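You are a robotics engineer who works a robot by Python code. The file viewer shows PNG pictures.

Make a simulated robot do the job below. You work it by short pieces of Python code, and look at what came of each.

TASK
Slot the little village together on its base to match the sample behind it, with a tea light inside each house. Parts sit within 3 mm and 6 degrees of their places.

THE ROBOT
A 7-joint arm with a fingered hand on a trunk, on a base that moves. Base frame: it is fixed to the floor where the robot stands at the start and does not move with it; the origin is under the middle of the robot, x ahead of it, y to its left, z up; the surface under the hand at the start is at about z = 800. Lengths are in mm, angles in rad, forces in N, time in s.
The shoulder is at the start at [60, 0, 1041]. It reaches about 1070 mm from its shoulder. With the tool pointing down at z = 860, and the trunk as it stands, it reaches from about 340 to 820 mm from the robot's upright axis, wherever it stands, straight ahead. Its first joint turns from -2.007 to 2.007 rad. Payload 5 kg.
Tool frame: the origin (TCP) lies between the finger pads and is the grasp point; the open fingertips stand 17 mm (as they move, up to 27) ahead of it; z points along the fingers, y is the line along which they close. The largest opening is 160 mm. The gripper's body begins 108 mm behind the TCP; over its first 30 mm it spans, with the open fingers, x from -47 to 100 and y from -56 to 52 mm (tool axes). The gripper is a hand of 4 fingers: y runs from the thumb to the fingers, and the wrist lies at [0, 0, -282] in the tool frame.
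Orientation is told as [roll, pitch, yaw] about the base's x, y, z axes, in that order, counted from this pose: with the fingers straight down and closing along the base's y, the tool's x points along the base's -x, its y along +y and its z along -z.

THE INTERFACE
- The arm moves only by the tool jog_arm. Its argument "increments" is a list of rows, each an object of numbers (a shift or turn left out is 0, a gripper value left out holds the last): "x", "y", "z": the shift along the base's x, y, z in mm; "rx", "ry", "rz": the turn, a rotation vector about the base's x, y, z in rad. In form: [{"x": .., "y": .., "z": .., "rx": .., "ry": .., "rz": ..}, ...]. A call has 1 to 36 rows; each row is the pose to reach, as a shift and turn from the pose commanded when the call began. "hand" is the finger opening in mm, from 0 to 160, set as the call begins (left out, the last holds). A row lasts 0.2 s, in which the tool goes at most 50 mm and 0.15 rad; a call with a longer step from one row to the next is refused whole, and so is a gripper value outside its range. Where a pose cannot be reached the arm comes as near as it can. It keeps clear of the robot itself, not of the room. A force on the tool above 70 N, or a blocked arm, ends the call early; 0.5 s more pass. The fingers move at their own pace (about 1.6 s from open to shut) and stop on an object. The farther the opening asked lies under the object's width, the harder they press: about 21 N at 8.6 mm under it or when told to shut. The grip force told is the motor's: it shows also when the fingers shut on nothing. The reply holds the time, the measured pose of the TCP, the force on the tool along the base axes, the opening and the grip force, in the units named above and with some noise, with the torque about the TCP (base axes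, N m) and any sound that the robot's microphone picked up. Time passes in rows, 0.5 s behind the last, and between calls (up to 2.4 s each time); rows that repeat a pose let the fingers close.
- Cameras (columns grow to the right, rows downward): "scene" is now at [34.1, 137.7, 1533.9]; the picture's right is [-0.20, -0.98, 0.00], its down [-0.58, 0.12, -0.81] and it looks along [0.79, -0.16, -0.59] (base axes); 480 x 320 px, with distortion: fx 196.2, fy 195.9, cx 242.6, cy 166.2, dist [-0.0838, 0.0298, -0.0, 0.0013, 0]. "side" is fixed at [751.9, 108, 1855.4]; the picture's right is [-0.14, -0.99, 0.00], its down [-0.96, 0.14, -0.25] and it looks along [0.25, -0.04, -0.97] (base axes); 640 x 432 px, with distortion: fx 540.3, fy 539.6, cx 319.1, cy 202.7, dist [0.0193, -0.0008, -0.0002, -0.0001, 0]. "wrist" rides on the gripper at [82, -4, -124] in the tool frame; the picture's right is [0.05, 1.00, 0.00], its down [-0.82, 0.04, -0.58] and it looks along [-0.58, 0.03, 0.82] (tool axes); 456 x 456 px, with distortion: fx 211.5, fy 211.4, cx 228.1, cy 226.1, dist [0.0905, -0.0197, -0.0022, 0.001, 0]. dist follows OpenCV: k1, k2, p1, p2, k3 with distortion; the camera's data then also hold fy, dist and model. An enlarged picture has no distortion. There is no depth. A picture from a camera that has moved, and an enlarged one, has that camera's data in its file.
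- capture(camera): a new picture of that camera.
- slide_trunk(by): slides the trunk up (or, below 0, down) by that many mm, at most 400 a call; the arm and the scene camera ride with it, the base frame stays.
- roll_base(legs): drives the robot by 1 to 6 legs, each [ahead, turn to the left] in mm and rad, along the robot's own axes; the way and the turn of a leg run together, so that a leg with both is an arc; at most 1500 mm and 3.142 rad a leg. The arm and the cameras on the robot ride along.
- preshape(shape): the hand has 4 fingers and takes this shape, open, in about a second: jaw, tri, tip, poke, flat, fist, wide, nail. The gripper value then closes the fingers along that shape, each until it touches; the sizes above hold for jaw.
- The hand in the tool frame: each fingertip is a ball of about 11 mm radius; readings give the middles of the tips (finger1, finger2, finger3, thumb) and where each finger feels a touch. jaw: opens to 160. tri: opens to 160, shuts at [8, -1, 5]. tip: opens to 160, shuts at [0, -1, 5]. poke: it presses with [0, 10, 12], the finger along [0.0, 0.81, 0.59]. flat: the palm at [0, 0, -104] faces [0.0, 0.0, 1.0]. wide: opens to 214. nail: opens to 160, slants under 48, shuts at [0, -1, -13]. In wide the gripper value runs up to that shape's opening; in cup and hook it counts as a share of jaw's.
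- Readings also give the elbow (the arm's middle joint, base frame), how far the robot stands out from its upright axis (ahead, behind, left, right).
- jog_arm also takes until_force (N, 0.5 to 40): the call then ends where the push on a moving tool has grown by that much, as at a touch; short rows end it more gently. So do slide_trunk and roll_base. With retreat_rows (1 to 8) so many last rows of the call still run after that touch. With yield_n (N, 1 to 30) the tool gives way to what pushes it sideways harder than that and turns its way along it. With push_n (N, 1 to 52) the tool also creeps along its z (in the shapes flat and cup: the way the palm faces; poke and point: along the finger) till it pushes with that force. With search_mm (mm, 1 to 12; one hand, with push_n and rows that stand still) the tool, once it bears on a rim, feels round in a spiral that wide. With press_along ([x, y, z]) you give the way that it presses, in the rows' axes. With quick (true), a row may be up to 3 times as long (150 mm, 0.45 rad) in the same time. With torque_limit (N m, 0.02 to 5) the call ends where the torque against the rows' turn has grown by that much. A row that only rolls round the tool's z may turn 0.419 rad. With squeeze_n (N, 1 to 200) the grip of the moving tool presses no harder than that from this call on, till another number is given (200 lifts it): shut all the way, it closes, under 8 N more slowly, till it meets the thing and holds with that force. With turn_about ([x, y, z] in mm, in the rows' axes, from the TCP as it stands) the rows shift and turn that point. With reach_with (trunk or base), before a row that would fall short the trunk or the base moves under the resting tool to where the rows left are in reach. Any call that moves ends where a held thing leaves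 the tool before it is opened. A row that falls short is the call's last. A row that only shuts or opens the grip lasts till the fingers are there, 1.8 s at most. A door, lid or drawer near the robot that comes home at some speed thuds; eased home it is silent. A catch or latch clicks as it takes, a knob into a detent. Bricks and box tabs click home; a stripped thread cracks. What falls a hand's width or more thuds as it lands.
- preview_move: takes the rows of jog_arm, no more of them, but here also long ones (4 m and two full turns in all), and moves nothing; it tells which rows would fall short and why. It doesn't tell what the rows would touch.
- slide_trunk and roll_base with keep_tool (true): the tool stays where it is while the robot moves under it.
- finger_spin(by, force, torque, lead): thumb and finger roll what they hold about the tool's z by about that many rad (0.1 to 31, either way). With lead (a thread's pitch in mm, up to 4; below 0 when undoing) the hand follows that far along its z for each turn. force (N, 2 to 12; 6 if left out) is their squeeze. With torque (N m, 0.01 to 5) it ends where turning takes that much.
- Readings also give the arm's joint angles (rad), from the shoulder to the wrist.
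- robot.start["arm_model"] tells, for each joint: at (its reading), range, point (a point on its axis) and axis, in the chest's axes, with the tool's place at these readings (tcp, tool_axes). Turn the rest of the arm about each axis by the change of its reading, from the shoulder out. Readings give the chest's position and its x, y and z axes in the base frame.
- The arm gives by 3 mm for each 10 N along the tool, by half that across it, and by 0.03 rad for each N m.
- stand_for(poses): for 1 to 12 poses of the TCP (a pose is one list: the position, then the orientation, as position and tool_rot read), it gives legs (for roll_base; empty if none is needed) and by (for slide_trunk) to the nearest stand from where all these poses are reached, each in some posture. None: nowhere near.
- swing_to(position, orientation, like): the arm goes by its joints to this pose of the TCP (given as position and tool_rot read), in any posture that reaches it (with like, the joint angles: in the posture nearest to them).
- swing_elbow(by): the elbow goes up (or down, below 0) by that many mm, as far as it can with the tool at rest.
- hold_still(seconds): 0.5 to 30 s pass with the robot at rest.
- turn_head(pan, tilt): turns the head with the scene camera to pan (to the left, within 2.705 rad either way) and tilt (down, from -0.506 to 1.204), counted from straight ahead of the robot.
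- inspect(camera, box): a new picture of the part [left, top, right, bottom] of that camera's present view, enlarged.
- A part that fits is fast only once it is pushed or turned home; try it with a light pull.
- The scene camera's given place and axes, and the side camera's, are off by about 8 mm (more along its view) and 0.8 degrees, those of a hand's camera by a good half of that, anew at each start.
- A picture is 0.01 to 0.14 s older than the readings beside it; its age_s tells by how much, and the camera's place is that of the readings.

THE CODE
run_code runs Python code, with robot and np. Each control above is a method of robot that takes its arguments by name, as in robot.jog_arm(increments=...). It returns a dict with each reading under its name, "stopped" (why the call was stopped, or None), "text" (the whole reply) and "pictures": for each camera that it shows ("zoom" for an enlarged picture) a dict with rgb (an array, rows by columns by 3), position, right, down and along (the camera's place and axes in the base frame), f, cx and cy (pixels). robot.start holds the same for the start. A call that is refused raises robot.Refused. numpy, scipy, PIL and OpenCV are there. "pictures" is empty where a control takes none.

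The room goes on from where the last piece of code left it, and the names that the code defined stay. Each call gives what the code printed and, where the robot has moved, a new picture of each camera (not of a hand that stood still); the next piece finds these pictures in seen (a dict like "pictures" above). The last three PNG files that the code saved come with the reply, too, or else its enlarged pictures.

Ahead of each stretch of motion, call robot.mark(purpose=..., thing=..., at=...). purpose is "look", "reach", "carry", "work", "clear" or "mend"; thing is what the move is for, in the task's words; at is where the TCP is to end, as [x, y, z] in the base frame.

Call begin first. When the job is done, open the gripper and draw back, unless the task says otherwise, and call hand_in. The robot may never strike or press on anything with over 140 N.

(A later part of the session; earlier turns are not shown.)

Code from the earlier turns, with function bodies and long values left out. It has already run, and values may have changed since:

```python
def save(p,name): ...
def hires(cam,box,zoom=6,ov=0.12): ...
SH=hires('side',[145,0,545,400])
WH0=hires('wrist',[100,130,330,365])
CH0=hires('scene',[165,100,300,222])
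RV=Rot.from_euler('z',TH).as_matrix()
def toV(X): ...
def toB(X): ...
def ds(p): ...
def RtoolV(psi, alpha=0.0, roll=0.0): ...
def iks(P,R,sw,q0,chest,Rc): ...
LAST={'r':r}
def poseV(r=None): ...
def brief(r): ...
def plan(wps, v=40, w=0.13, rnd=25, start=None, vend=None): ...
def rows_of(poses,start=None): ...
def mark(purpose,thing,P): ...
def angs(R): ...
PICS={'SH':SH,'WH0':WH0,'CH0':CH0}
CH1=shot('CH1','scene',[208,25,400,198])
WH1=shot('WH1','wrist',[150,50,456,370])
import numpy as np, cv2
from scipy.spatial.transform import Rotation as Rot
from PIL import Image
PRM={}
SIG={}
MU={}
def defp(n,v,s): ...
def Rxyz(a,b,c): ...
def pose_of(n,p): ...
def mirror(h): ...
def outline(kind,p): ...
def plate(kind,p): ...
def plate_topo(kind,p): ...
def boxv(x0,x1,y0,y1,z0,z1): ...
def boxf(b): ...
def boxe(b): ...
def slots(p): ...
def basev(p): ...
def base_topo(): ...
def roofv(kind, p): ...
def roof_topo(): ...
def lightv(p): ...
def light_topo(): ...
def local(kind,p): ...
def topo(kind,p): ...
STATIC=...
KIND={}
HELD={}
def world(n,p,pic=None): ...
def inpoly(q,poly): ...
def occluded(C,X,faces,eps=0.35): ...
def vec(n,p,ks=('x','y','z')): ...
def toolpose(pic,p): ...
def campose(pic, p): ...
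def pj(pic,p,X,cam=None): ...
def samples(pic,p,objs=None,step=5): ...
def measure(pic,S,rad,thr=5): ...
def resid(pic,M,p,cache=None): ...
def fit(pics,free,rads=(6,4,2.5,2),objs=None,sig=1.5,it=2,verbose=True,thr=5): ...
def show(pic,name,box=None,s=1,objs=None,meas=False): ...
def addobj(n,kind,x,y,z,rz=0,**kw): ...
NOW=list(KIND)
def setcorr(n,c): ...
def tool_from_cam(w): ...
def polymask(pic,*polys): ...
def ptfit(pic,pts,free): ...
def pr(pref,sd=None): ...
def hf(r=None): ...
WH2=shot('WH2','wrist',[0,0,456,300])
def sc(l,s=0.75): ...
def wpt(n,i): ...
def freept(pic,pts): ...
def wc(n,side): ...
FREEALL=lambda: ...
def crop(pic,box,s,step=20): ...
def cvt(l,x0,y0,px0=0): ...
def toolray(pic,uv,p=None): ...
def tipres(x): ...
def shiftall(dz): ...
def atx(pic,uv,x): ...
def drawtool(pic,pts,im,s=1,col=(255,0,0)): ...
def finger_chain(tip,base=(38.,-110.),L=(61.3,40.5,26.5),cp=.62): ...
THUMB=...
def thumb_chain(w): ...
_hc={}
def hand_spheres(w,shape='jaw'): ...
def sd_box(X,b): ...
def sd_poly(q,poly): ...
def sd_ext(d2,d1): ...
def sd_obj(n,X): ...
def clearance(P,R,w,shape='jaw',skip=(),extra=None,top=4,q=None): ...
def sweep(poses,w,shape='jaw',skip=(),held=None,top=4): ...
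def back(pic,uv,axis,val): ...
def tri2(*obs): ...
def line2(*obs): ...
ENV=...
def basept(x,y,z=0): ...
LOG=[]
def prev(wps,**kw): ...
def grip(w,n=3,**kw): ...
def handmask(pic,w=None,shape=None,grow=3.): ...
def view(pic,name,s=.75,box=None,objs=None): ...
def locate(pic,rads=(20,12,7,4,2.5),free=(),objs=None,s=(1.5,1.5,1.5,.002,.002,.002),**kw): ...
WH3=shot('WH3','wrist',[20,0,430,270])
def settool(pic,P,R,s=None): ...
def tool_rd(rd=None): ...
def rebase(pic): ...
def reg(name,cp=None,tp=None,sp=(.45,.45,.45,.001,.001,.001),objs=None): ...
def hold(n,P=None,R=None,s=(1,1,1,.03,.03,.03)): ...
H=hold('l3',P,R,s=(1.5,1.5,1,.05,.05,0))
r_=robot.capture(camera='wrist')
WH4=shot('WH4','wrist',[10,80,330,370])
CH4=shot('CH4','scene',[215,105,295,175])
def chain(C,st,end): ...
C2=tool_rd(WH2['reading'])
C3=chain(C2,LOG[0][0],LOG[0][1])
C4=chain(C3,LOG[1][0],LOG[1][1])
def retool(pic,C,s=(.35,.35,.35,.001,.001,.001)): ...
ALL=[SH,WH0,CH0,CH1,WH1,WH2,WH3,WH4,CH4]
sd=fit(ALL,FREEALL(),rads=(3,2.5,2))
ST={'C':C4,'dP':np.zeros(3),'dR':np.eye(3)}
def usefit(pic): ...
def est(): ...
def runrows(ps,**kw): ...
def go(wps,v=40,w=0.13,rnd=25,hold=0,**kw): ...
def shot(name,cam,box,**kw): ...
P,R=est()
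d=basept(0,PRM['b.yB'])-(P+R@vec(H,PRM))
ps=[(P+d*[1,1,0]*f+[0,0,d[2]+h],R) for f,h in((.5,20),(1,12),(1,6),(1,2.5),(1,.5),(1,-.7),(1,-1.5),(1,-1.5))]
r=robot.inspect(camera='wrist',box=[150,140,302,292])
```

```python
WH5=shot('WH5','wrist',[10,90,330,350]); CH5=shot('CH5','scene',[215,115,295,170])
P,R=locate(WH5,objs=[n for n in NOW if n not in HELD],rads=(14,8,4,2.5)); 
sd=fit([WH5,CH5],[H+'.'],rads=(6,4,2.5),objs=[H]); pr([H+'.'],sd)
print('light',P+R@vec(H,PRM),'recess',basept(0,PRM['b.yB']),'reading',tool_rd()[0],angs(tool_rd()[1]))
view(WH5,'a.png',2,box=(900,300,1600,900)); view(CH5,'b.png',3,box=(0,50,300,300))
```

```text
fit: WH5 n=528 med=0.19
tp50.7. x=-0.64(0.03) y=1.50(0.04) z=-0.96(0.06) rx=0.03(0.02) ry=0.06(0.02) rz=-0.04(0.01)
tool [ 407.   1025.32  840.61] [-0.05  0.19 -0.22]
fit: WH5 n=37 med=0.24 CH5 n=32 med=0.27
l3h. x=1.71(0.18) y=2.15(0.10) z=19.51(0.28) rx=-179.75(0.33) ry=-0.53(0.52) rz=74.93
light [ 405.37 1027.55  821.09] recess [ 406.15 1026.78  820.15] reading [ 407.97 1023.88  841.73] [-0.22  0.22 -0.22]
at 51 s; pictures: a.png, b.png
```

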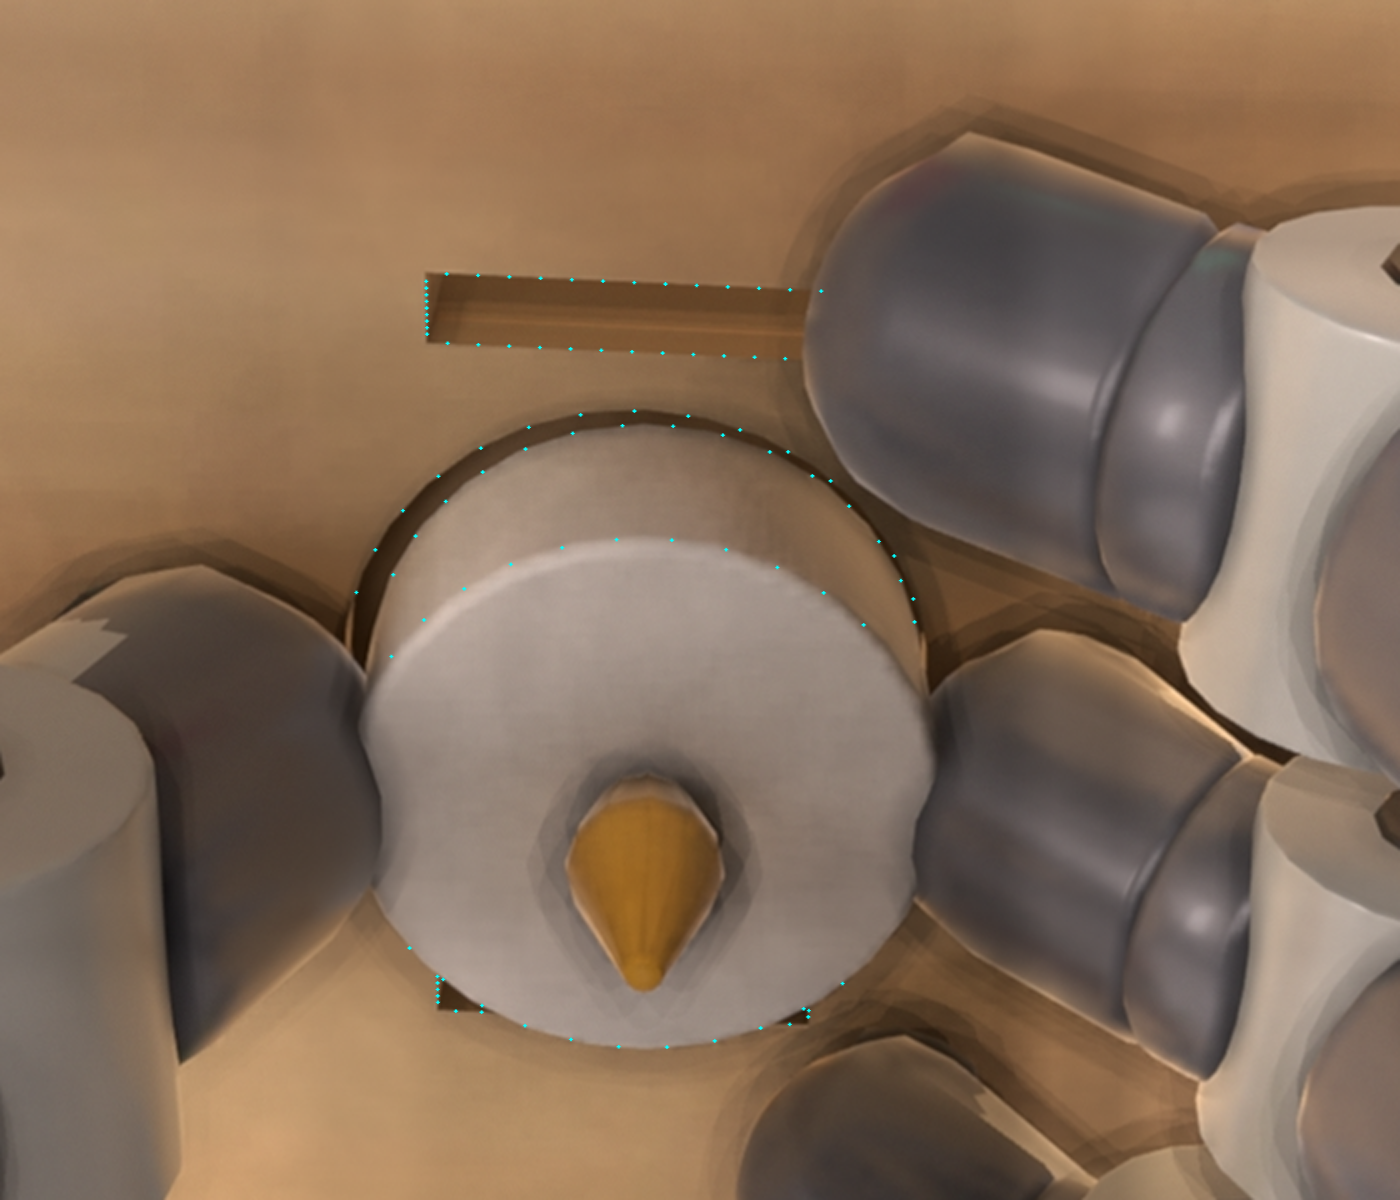

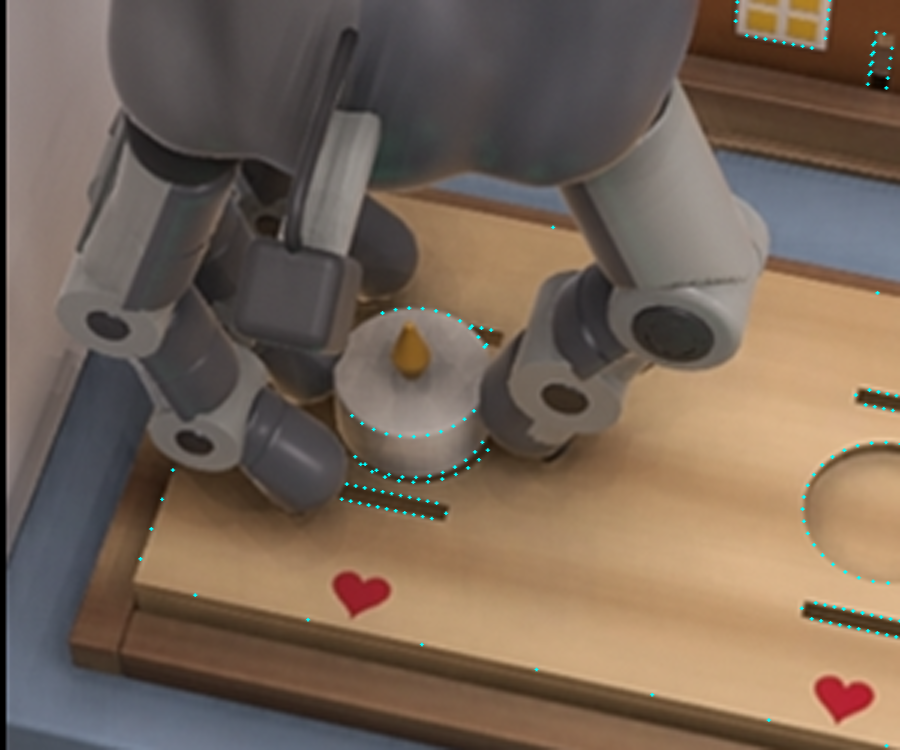

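```python
usefit(WH5); P,R=est()
d=basept(0,PRM['b.yB'])-(P+R@vec(H,PRM))
ps=[(P+d*[1,1,0]+[0,0,h],R) for h in(0,-.6,-1.2,-1.7,-2.1,-2.1,-2.1)]
r=runrows(ps)
r=robot.inspect(camera='wrist',box=[150,140,302,292]); save(r['pictures']['zoom'],'a.png')
```

```text
t 52.1 V [ 409.4  1022.91  840.  ] ang [-0.23  0.34 -0.23] F(V) [0.96 0.29 7.9 ] T(V) [-0.09 -0.02  0.03] w 27.2 grip 7.8 stop None
   q [0.096, 0.412, 0.567, 2.054, -0.552, 0.878, -0.885] elbow [ 216.  795. 1383.] chest z 1040.6
   mean force: [0.4, -0.85, 7.92] | fingertips: [[30.2, 20.0, 4.5], [-0.5, 27.6, 7.2], [-30.1, 20.2, 4.9], [0.3, -26.0, 3.3]] | touch: [-, [1.4, 21.0, 10.1], -, [2.2, -22.0, 11.6]] | joints allow a turn about the tool's z of: [6.109, -2.443]
   read-aim [ 2.03 -1.74  2.08] [-0.01 -0.15 -0.17]
at 52 s; pictures: scene, wrist, side, a.png
```

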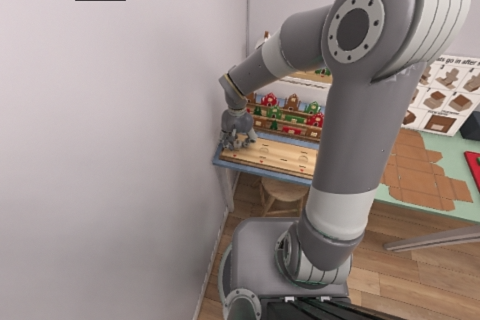

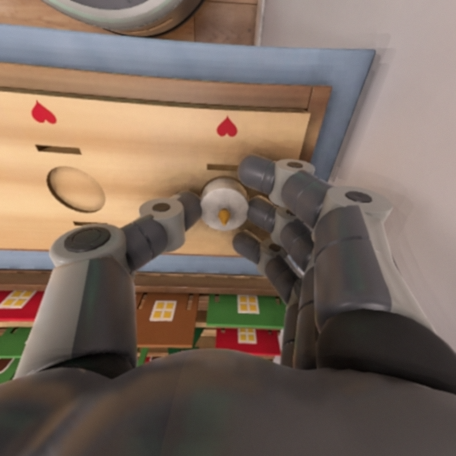

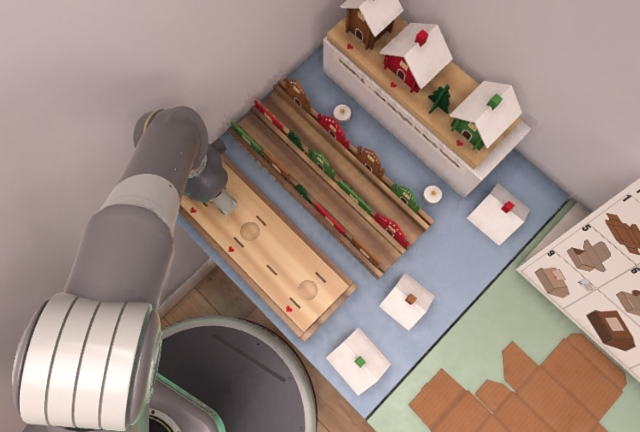

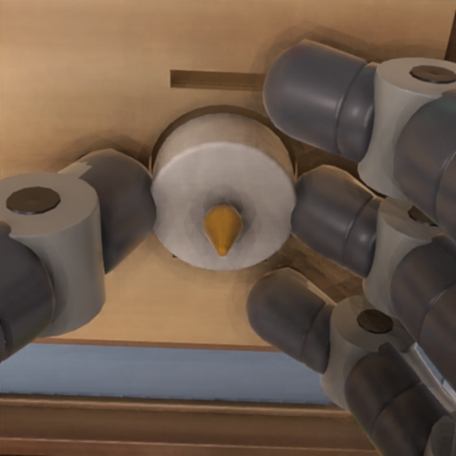

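```python
def release(m,P=None,R=None,s=(1.5,1.5,1,.02,.02,.02)):
    n=m[:-1]; NOW.remove(m); NOW.append(n+'p'); KIND[n+'p']=KIND[n]
    if P is None:
        Pt,Rt=est(); Ph,Rh=pose_of(m,PRM); P,R=Pt+Rt@Ph,Rt@Rh
    for k_,v,ss in zip(('x','y','z','rx','ry','rz'),np.r_[P,Rot.from_matrix(R).as_euler('xyz')],s): defp(n+'p.'+k_,v,ss)
    return n+'p'
def partpt(n,u,h): P,R=pose_of(n,PRM); return P+R@np.array([0,u,h])
PIN=np.array([0,0,5.])
P,R=est()
release(H,basept(0,PRM['b.yB'],-3),np.eye(3),s=(1.5,1.5,2,0,0,0))
n='gB2'; Rg=RtoolV(-90,-15,-5); Gp=partpt(n,0,PRM['gB.pk']-14)-Rg@PIN
print(Gp,clearance(Gp,Rg,24,skip=(n,)))
wp_=[(P+[0,0,60],R),((470,940,965),RtoolV(-25,-4,-1)),(Gp+[-25,10,70],RtoolV(-85,-14,-5)),(Gp+[0,0,35],Rg)]
st=(P+[0,0,1.5],R)
ps=[st]*3+plan(wp_,start=st)
print(len(ps),sweep(plan(wp_,v=8,start=st)[3:],44,skip=('table','base')))
print(robot.preview_move(increments=rows_of(ps,est()))['text'][:200])
mark('clear','tea light',P+[0,0,60])
r=runrows([st]*3+plan([(P+[0,0,60],R)],start=st)[:-1],hand=44)
mark('reach','brown gable',Gp)
r=go(wp_[1:],hand=26)
```

```text
[662.92 840.38 912.22] [(39.8, 'gG2', 'f-30.2'), (40.3, 'sbase', 'f-30.j1'), (44.9, 'ped', 'f-30.1'), (51.3, 'gR1', 'f+30.2')]
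20 [(17.6, 'l3p', 'f+0.2', 0), (18.9, 'wall', 'f+30.j1', 0), (24.9, 'gB2', 'th.2', 51), (43.3, 'sbase', 'f-30.1', 51)]
every row is in reach
fingertips at the last pose, as now bent (base frame): [[1105.0, -33.0, 952.0], [1086.0, -56.0, 943.0], [1058.0, -68.0, 936.0], [1055.0, -13.0, 941.0]]
t 53.8 V [ 409.91 1023.78  892.3 ] ang [-0.23  0.29 -0.29] F(V) [ 0.14  0.02 -0.5 ] T(V) [-0.01  0.03 -0.01] w 44.3 grip 0.1 stop None
   q [0.136, 0.319, 0.606, 2.018, -0.504, 1.011, -0.995] elbow [ 187.  783. 1400.] chest z 1040.5
   fingertips: [[30.3, 32.5, 6.1], [-0.6, 33.5, 6.4], [-30.3, 31.5, 5.6], [-0.4, -34.3, 4.1]] | joints allow a turn about the tool's z of: [4.189, -2.269]
   read-aim [ 1.86 -0.92  0.28] [ 0.08 -0.05 -0.18]
t 57.4 V [664.03 837.96 946.6 ] ang [-90.24 -15.07  -4.81] F(V) [ 0.06  0.08 -0.2 ] T(V) [ 0.04 -0.02  0.01] w 24.9 grip 0.0 stop None
   q [0.377, 0.552, 0.236, 1.475, -0.178, 1.211, -0.33] elbow [ 267.  723. 1352.] chest z 1040.5
   fingertips: [[30.0, 22.8, 7.2], [0.5, 22.6, 5.8], [-30.1, 22.8, 7.3], [0.1, -25.6, 4.0]] | joints allow a turn about the tool's z of: [4.887, -3.142]
   read-aim [ 0.9  -2.17 -0.58] [ 0.07  0.23 -0.16]
at 57 s; pictures: scene, wrist, side
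```

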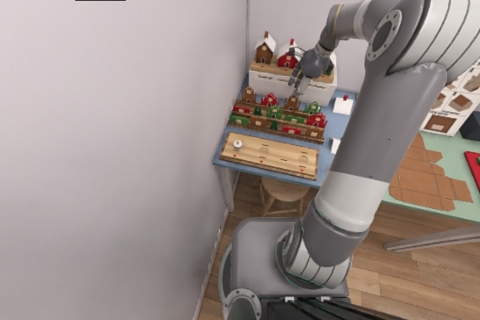

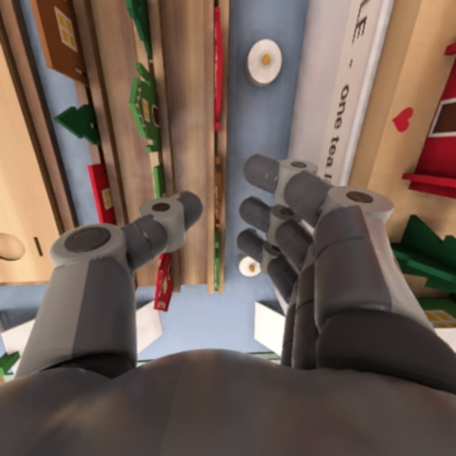

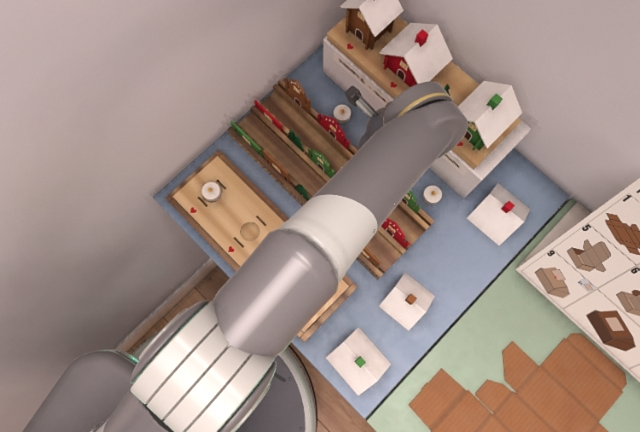

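```python
WH6=shot('WH6','wrist',[20,0,330,300]); CH6=shot('CH6','scene',[215,80,335,175]); SH6=shot('SH6','side',[160,150,267,222])
P,R=locate(WH6,rads=(20,12,7,4,2.5))
sd=fit([CH6,SH6],['l3p.'],rads=(4,2.5,2),objs=['l3p']); pr(['l3p.'],sd); print(basept(0,PRM['b.yB']))
print('aim',Gp+[0,0,35],'reading',tool_rd()[0],angs(tool_rd()[1]))
view(WH6,'a.png',.75); view(SH6,'b.png',2)
```

```text
fit: WH6 n=1662 med=0.42
tp57.4. x=-0.57(0.03) y=0.18(0.05) z=-0.31(0.06) rx=0.06(0.02) ry=0.22(0.02) rz=0.02(0.01)
tool [662.98 839.05 947.87] [-90.01 -15.    -4.75]
fit: CH6 n=36 med=0.22 SH6 n=36 med=0.19
l3p. x=407.18(0.14) y=1027.28(0.20) z=817.76(0.47) rx=0.00 ry=0.00 rz=0.00
[ 406.15 1026.78  820.15]
aim [662.92 840.38 947.22] reading [663.81 838.2  946.64] [-90.22 -15.07  -4.76]
at 57 s; pictures: a.png, b.png
```

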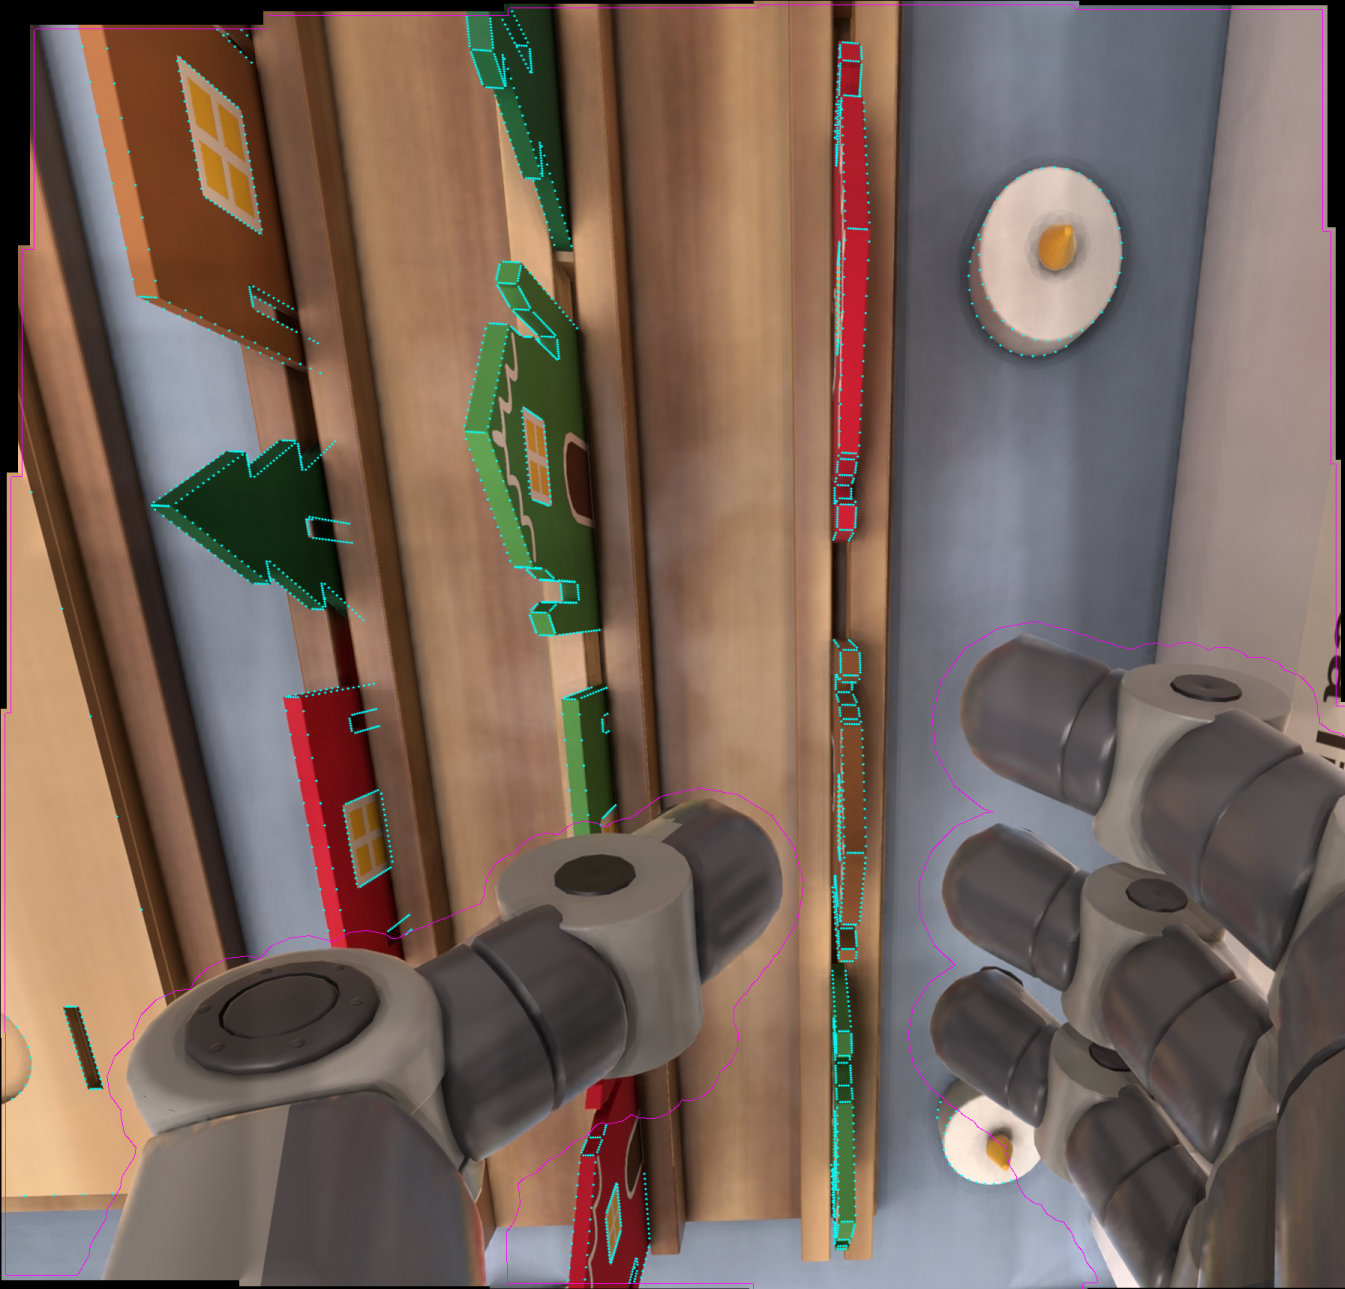

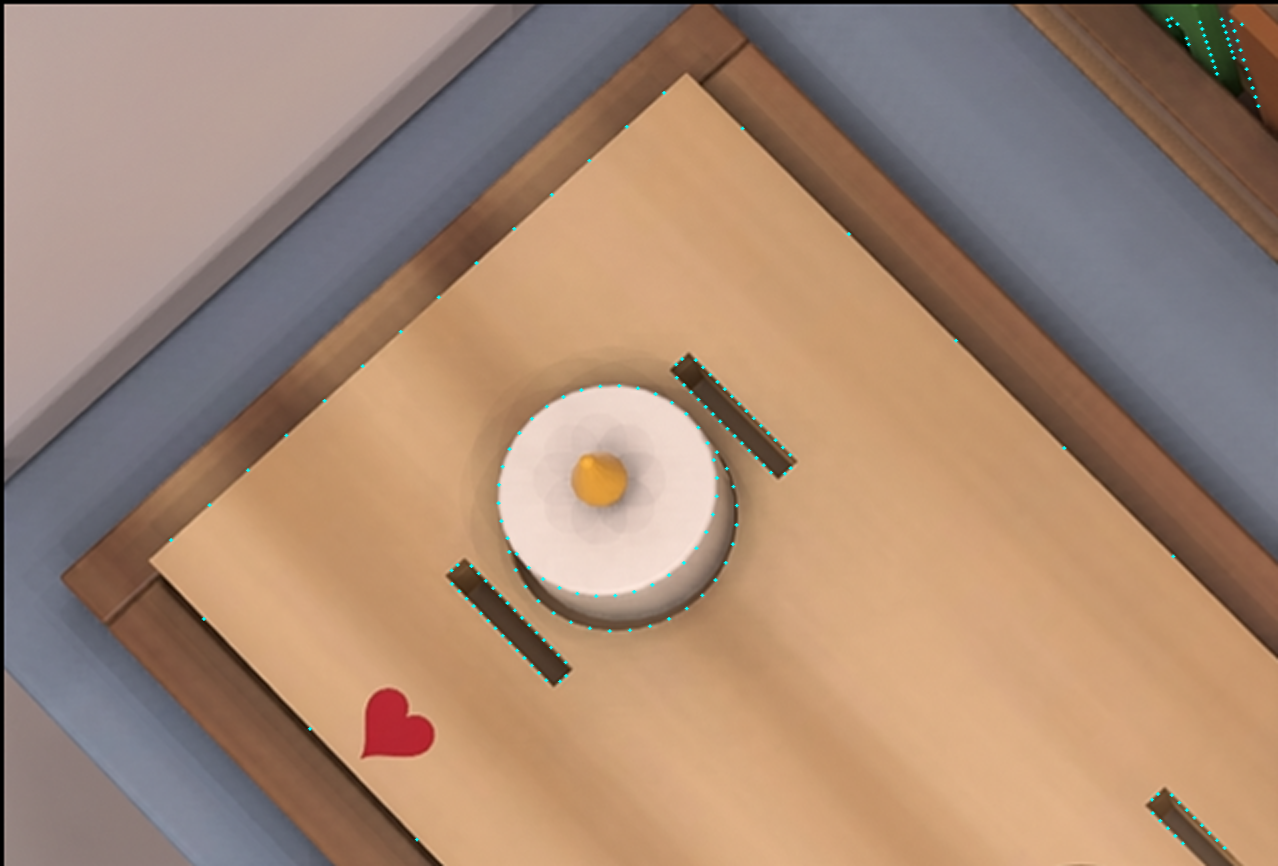

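```python
xs=[PRM['wB1.x'],PRM['gG1.x'],PRM['gR1.x']]; print(xs,PRM['wB1.z'])
STATIC[:]=[(x+a,x+b,675,1110,803,z) for x,z in zip(xs,(821.5,821.5,826)) for a,b in((-12.5,-2.4),(2.4,12.5))]+[(761,930,666,1068,799,926)]
PRM['static.z']=MU['static.z']=0
for pc in(WH5,WH6): retool(pc,tool_rd(pc['reading']),s=(.6,.6,.6,.0015,.0015,.0015))
ALL=[SH,WH0,CH1,WH1,WH2,WH3,WH4,CH4,WH5,WH6,CH6]
sd=fit(ALL,FREEALL(),rads=(3,2))
pr(['mount.','tp35.2.','tp39.8.','tp41.3.','tp48.6.','tp50.7.','tp57.4.','side.','scene.','f.','pp.','base.','b.','th','l3p.','gB2.','gB.'],sd)
```

```text
[532.2180507911118, 597.682227150507, 663.1620283652276] 801.579955289748
fit: SH n=2398 med=0.17 WH0 n=2170 med=0.19 CH1 n=1612 med=0.22 WH1 n=1430 med=0.18 WH2 n=822 med=0.22 WH3 n=485 med=0.22 WH4 n=812 med=0.17 CH4 n=477 med=0.20 WH5 n=519 med=0.15 WH6 n=1759 med=0.27 CH6 n=1431 med=0.18
mount. x=0.06(0.29) y=6.38(0.27) z=-4.49(0.43) rx=0.46(0.03) ry=-0.11(0.03) rz=0.15(0.06)
tp35.2. x=-0.75(0.34) y=0.02(0.35) z=0.11(0.24) rx=-0.01(0.03) ry=-0.04(0.04) rz=0.09(0.03)
tp39.8. x=0.14(0.24) y=0.37(0.24) z=-0.62(0.18) rx=-0.03(0.04) ry=0.02(0.04) rz=0.08(0.03)
tp41.3. x=0.21(0.22) y=-0.59(0.23) z=0.33(0.19) rx=0.03(0.04) ry=-0.01(0.04) rz=-0.06(0.03)
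tp48.6. x=0.64(0.26) y=-0.29(0.27) z=0.19(0.20) rx=0.03(0.03) ry=0.04(0.04) rz=-0.25(0.03)
tp50.7. x=-0.64(0.27) y=1.09(0.27) z=-1.07(0.21) rx=0.01(0.04) ry=0.03(0.04) rz=0.11(0.03)
tp57.4. x=-0.69(0.23) y=0.59(0.24) z=1.00(0.21) rx=-0.07(0.04) ry=0.04(0.04) rz=0.16(0.03)
side. x=-0.23(0.89) y=1.59(0.86) z=1.71(1.92) rx=0.09(0.04) ry=0.33(0.05) rz=-0.03(0.05)
scene. x=1.63(1.14) y=0.66(0.79) z=-7.39(1.31) rx=-0.01(0.04) ry=0.36(0.05) rz=0.62(0.05)
f. side=0.12(1.72) scene=-0.02(1.77) wrist=-1.07(0.68)
pp. sidex=0.07(0.47) sidey=0.19(0.46) scenex=-0.06(0.48) sceney=-0.20(0.48) wristx=-0.10(0.32) wristy=-0.14(0.42)
base. x=406.99(0.26) y=890.68(0.27) z=820.13(0.49) rx=0.00(0.02) ry=0.00(0.02) rz=0.17(0.05)
b. W=60.33(0.07) L=185.90(0.18) sw=4.34(0.03) sl=26.83(0.06) hx=-0.02(0.04) yB=135.61(0.14) yR=25.10(0.08) yG=-135.62(0.15) tx=-22.12(0.09) ty=-59.29(0.23) r=19.24(0.03)
th =3.96(0.01)
l3p. x=407.20(1.03) y=1026.57(0.52) z=818.16(1.46) rx=0.00 ry=0.00 rz=0.00
gB2. x=663.36(0.30) y=841.15(0.31) z=817.59(0.67) rx=0.01(0.10) ry=-0.03(0.06) rz=0.12(0.08)
gB. hw=34.16(0.07) sc=25.12(0.05) sb=34.70(0.49) pk=103.79(0.50) sl=1.00(0.01) cz=65.94(0.64) ww=8.18(0.12) wh=8.32(0.14) wz=71.91(0.49)
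at 57 s; pictures: none, as the robot has not moved
```

```python
ENV.update({'ped':(760.5,930,665,1068,790,926),'sbase':(763,890,688,1061,920,951),'sG':(778,875,695,783,950,1060),'sR':(782,870,848,951,950,1062),'sB':(788,866,968,1055,950,1077),'sT':(777,832,789,844,950,1035),
'rackfloor':(517.5,676,675,1112,790,803.5),'rail1':(519.7,544.7,675,1112,790,821.5),'rail2':(585,610.2,675,1112,790,821.5),'rail3':(650.6,675.7,675,1112,790,826),'wall':(-500,1500,1115,1300,0,2500)})
ST['C']=(WH6['tP'],WH6['tR']); usefit(WH6)
n='gB2'; Rg=pose_of(n,PRM)[1]@RtoolV(-90,-15,-5); Gp=partpt(n,0,PRM['gB.pk']-14)-Rg@PIN
r=go([(Gp,Rg)],v=16,hold=0)
r=grip(0,n=3,squeeze_n=200)
```

```text
t 58.6 V [662.94 838.51 911.7 ] ang [-90.24 -15.13  -4.93] F(V) [-0.6 -0.3 -0.3] T(V) [-0.02  0.01 -0.03] w 24.9 grip 0.1 stop None
   q [0.377, 0.586, 0.234, 1.511, -0.15, 1.124, -0.318] elbow [ 281.  723. 1340.] chest z 1040.5
   fingertips: [[30.0, 22.8, 7.2], [0.5, 22.6, 5.8], [-30.1, 22.8, 7.3], [0.1, -25.6, 4.0]] | joints allow a turn about the tool's z of: [4.887, -3.142]
   read-aim [ 1.07 -1.71  0.18] [ 0.06  0.1  -0.3 ]
t 60.5 V [662.88 838.43 912.  ] ang [-89.66 -14.67  -5.1 ] F(V) [ 0.22 -0.04  1.  ] T(V) [-0.19 -0.12  0.17] w 0.0 grip 21.0 stop None
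   q [0.375, 0.585, 0.234, 1.513, -0.154, 1.121, -0.319] elbow [ 281.  723. 1342.] chest z 1040.5
   mean force: [-0.29, -0.26, 0.02] | fingertips: [[30.5, -2.2, 2.2], [0.5, 10.7, 6.6], [-30.5, 6.4, 5.0], [0.1, -10.3, 3.2]] | touch: [-, [0.1, 3.3, 5.5], [-31.6, 1.9, 10.5], [0.0, -0.4, 4.3]] | joints allow a turn about the tool's z of: [4.887, -3.142]
at 61 s; pictures: scene, wrist, side
```

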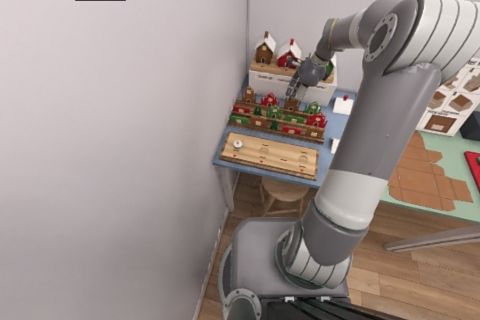

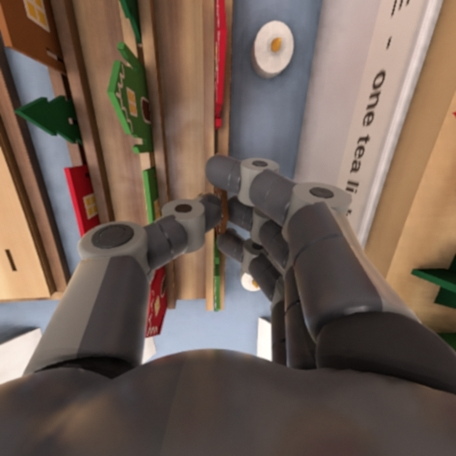

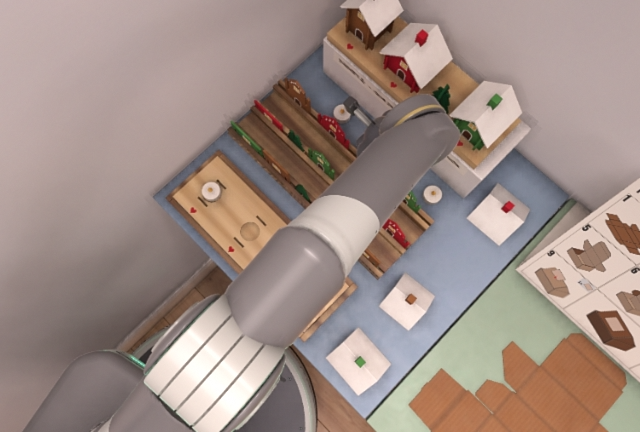

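```python
WH7=shot('WH7','wrist',[76,130,380,280]); 
Image.fromarray(cv2.resize(WH7['rgb'],None,fx=1,fy=1)).save('a.png')
P,R=est()
up=P+[-10,0,75]
for tgt in(90,-270):
    wp_=[(P+[0,0,45],R),(up,RtoolV((tgt-90)/2,0,-5)),(up,RtoolV(tgt,0,-5)),(P,RtoolV(tgt,0,-5))]
    st=est(); rr=robot.preview_move(increments=rows_of([(p_,r_) for p_,r_ in wp_],st)); print(tgt,rr['text'], {k_:v for k_,v in rr.items() if k_ not in('text','pictures')})
chest=toV(LAST['r']['chest position']);Rc=RV.T@np.array(LAST['r']['chest axes']).T
for nm,Pp in(('gB2',(663,841,912)),('gG2',(663,746,892)),('gR2',(598,722,897)),('gR1',(663,941,897)),('slotG',(373,755,895))):
    print(nm,[ (sw,iks(np.array(Pp),RtoolV(90,0,-7),sw,np.array([0.5,.7,.8,1.5,-.8,1.4,-3.]),chest,Rc)[0].round(2)[[0,2,4,6]].tolist()) for sw in(-30,-45,-60,-75)])
```

```text
90 would fall short: row 3, 4 (row 3: joint 7 at its end (1 is at the shoulder); short by 2.0 mm and 0.157 rad; another posture of the arm reaches the last pose; with reach_with the robot looks for a place from which the rows are in reach)
fingertips at the last pose, as now bent (base frame): [[1047.0, -53.0, 910.0], [1063.0, -25.0, 907.0], [1089.0, -10.0, 907.0], [1075.0, -42.0, 908.0]] {'stopped': None, 'would fall short': 'row 3, 4 (row 3: joint 7 at its end (1 is at the shoulder); short by 2.0 mm and 0.157 rad; another posture of the arm reaches the last pose; with reach_with the robot looks for a place from which the rows are in reach)', 'fingertips at the last pose, as now bent (base frame)': [[1047.0, -53.0, 910.0], [1063.0, -25.0, 907.0], [1089.0, -10.0, 907.0], [1075.0, -42.0, 908.0]]}
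-270 would fall short: row 3, 4 (row 3: joint 7 at its end (1 is at the shoulder); short by 1.0 mm and 0.157 rad; another posture of the arm reaches the last pose; with reach_with the robot looks for a place from which the rows are in reach)
fingertips at the last pose, as now bent (base frame): [[1047.0, -53.0, 910.0], [1063.0, -25.0, 907.0], [1089.0, -10.0, 907.0], [1075.0, -42.0, 908.0]] {'stopped': None, 'would fall short': 'row 3, 4 (row 3: joint 7 at its end (1 is at the shoulder); short by 1.0 mm and 0.157 rad; another posture of the arm reaches the last pose; with reach_with the robot looks for a place from which the rows are in reach)', 'fingertips at the last pose, as now bent (base frame)': [[1047.0, -53.0, 910.0], [1063.0, -25.0, 907.0], [1089.0, -10.0, 907.0], [1075.0, -42.0, 908.0]]}
gB2 [(-30, [0.5, 0.71, -0.98, -3.21]), (-45, [0.62, 1.01, -1.26, -3.13]), (-60, [0.7, 1.26, -1.56, -3.1]), (-75, [0.73, 1.49, -1.87, -3.13])]
gG2 [(-30, [0.66, 0.72, -0.98, -3.31]), (-45, [0.78, 1.01, -1.27, -3.23]), (-60, [0.86, 1.26, -1.56, -3.2]), (-75, [0.9, 1.48, -1.87, -3.23])]
gR2 [(-30, [0.85, 0.83, -0.95, -3.23]), (-45, [0.99, 1.12, -1.24, -3.14]), (-60, [1.07, 1.35, -1.52, -3.1]), (-75, [1.09, 1.55, -1.82, -3.12])]
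gR1 [(-30, [0.3, 0.67, -0.97, -3.09]), (-45, [0.42, 0.96, -1.26, -3.02]), (-60, [0.49, 1.22, -1.55, -3.0]), (-75, [0.53, 1.45, -1.86, -3.02])]
slotG [(-30, [1.56, 1.54, -0.88, -2.9]), (-45, [1.55, 1.64, -1.15, -2.75]), (-60, [1.52, 1.72, -1.39, -2.67]), (-75, [1.47, 1.8, -1.64, -2.66])]
at 61 s; pictures: scene, wrist, side, a.png
```

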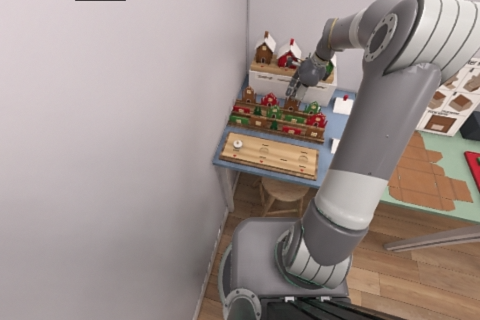

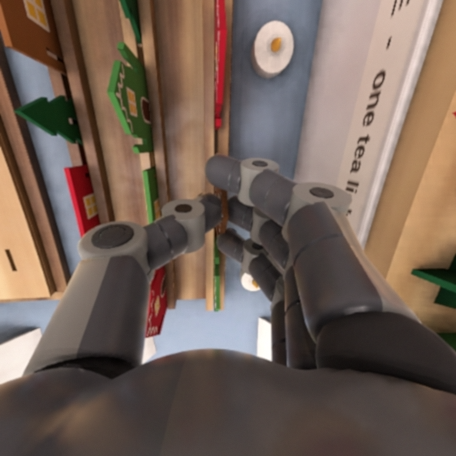

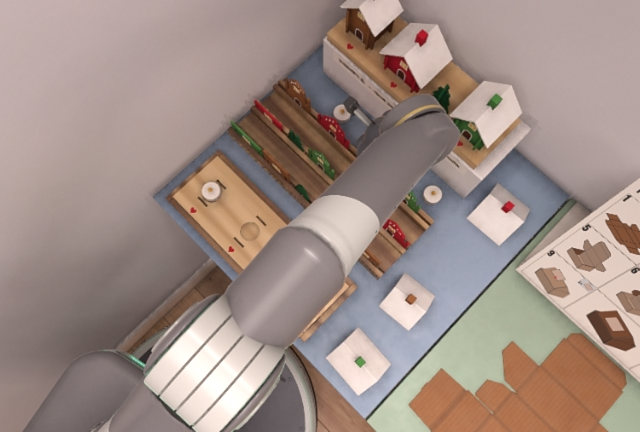

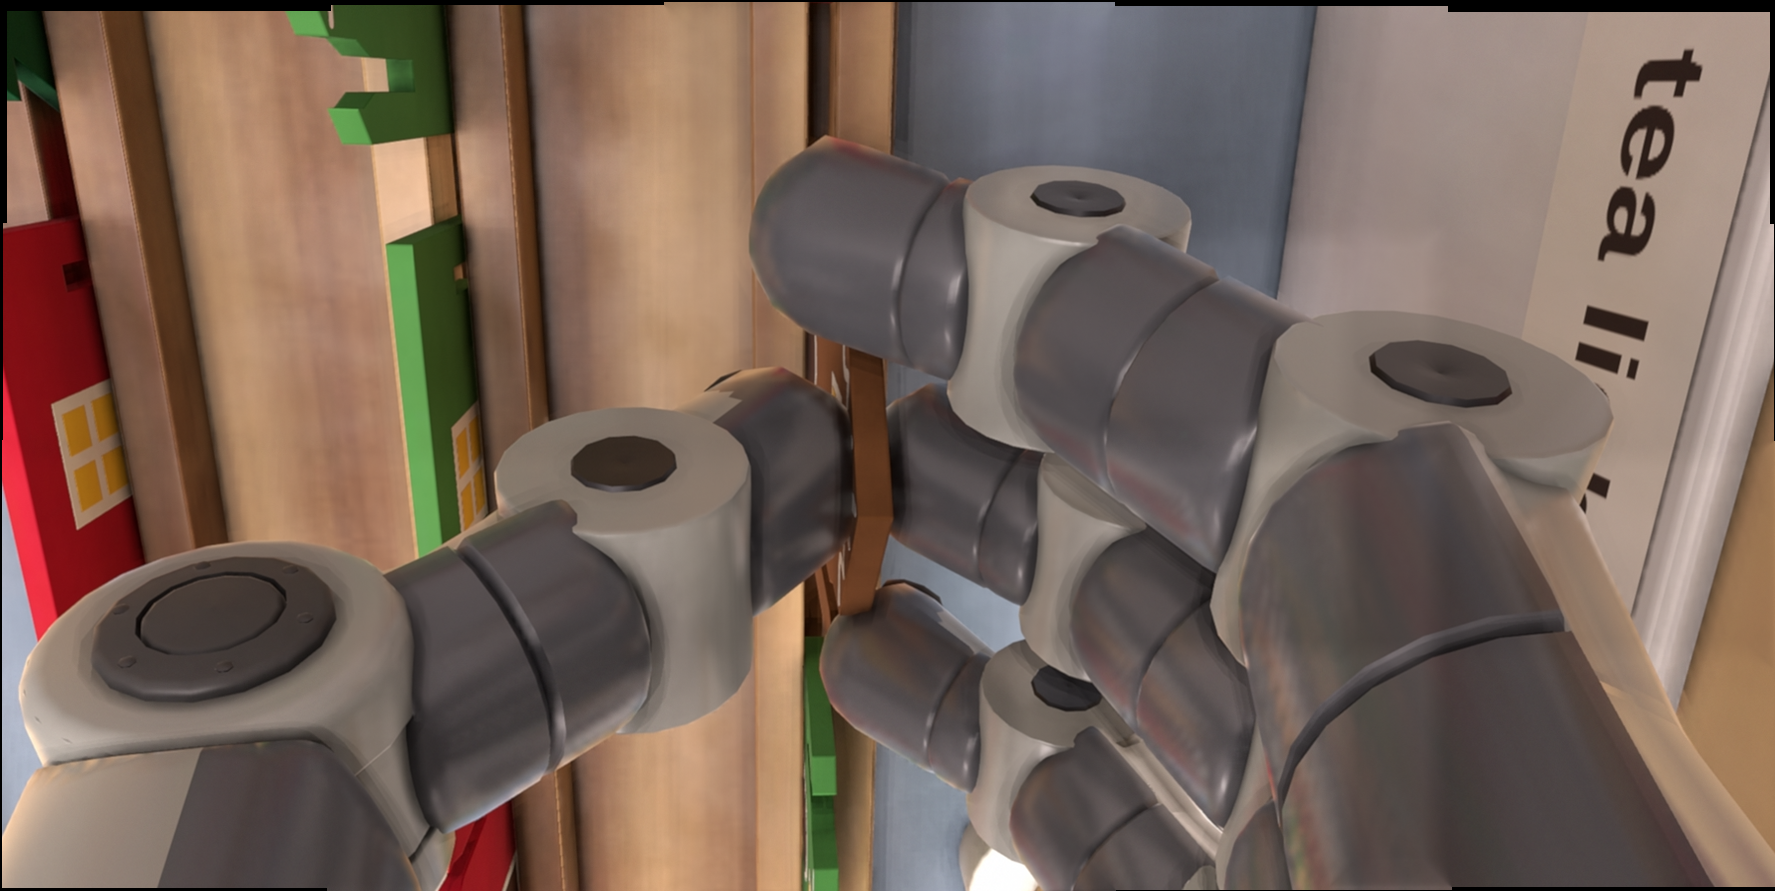

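```python
for nm,uv,x in [('t dist',(623,462),14.5),('t mid',(210,615),16),('f1 dist',(1078,198),42.5),('f1 mid',(1440,372),43)]: print(nm,atx(WH7,uv,x))
print(finger_chain(np.array([-2.2,2.2])))
def rows_of(poses,start=None):
    P,R=start or poseV(); out=[]; last=np.zeros(3)
    for p,r_ in poses:
        rv=Rot.from_matrix(r_@R.T).as_rotvec(); a=np.linalg.norm(rv)
        if a>1e-6:
            c=[rv*(a+2*np.pi*k_)/a for k_ in(-1,0,1)]; rv=min(c,key=lambda x:np.linalg.norm(x-last))
        last=rv
        out.append(dict(zip(('x','y','z','rx','ry','rz'),[round(float(a),5) for a in np.r_[toB(p-P),toB(rv)]])))
    return out
n='gB2'; Rg=pose_of(n,PRM)[1]@RtoolV(-90,-15,-8); PIN=np.array([0,1,5.]); Gp=partpt(n,0,54)-Rg@PIN
print(clearance(Gp,Rg,18,skip=(n,)))
mark('mend','brown gable',Gp)
P,R=est()
r=runrows([(P,R)]*2+plan([(Gp,Rg)],v=14,start=(P,R)),hand=18)
```

```text
t dist [ 14.5  -22.53 -17.23]
t mid [ 16.   -50.62 -46.79]
f1 dist [ 42.5   20.61 -12.74]
f1 mid [ 43.    42.37 -46.93]
[[  38.   -110.  ]
 [  39.75  -48.73]
 [  18.65  -14.16]
 [  -2.2     2.2 ]]
[(25.1, 'gG2', 'f-30.2'), (27.7, 'gR1', 'f+30.2'), (29.0, 'rail3', 'f-30.2'), (30.6, 'wG2', 'th.2')]
t 63.1 V [662.23 840.41 875.3 ] ang [-89.66 -15.07  -7.96] F(V) [-0.13  1.34  0.3 ] T(V) [ 0.01 -0.02  0.02] w 18.8 grip 0.0 stop None
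   q [0.387, 0.595, 0.243, 1.609, -0.082, 0.939, -0.293] elbow [ 279.  724. 1337.] chest z 1040.5
   fingertips: [[30.2, 18.5, 5.5], [0.2, 18.4, 5.9], [-30.5, 18.9, 5.6], [0.0, -22.3, 4.9]] | joints allow a turn about the tool's z of: [4.887, -3.316]
   read-aim [ 0.62  0.02 -0.73] [0.09 0.09 0.2 ]
at 63 s; pictures: scene, wrist, side
```

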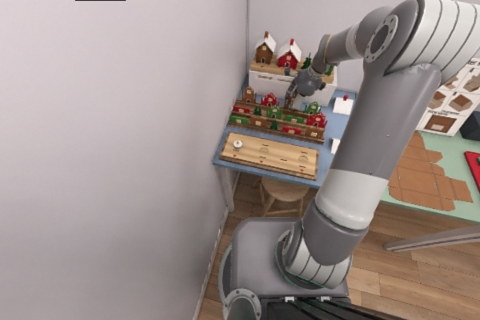

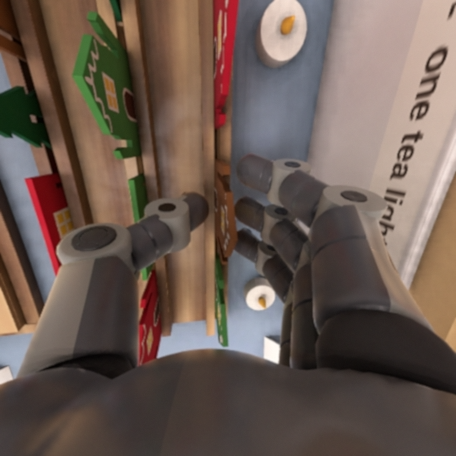

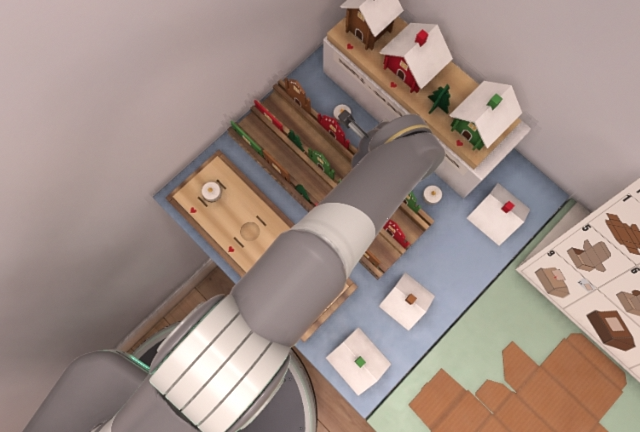

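```python
THUMB[0]=[(-38,-110),(-50.6,-46.8),(-22.5,-17.2),(-10.3,3.2)]; THUMB.pop(4,None); _hc.clear()
WH8=shot('WH8','wrist',[60,20,320,330])
P,R=locate(WH8,objs=[m for m in NOW if m!='gB2'],rads=(14,8,4,2.5))
old={k_:PRM[k_] for k_ in PRM if k_.startswith('gB2.')}
for k_,v in zip(('x','y','z','rx','ry','rz'),(.5,2,.2,.005,.02,.005)): SIG['gB2.'+k_]=v;MU['gB2.'+k_]=PRM['gB2.'+k_]
sd=fit([WH8],['gB2.'],rads=(8,4,2.5),objs=['gB2']); pr(['gB2.'],sd); print(old)
print('pinch point in part',(P+R@PIN-vec('gB2',PRM))@pose_of('gB2',PRM)[1])
view(WH8,'a.png',.75)
```

```text
fit: WH8 n=1046 med=0.27
tp63.1. x=-0.68(0.01) y=1.15(0.02) z=-0.01(0.03) rx=0.02(0.02) ry=0.09(0.02) rz=0.51(0.01)
tool [661.65 840.45 875.24] [-89.53 -15.11  -7.97]
fit: WH8 n=274 med=0.29
gB2. x=663.32(0.07) y=841.31(0.09) z=817.64(0.11) rx=0.11(0.08) ry=0.04(0.06) rz=0.02(0.05)
{'gB2.x': 663.3551573452908, 'gB2.y': 841.1524078442347, 'gB2.z': 817.5930655536067, 'gB2.rx': 0.00016964711735487943, 'gB2.ry': -0.0004518841234994343, 'gB2.rz': 0.0021309416116386194}
pinch point in part [-0.03  0.51 52.95]
at 63 s; pictures: a.png
```

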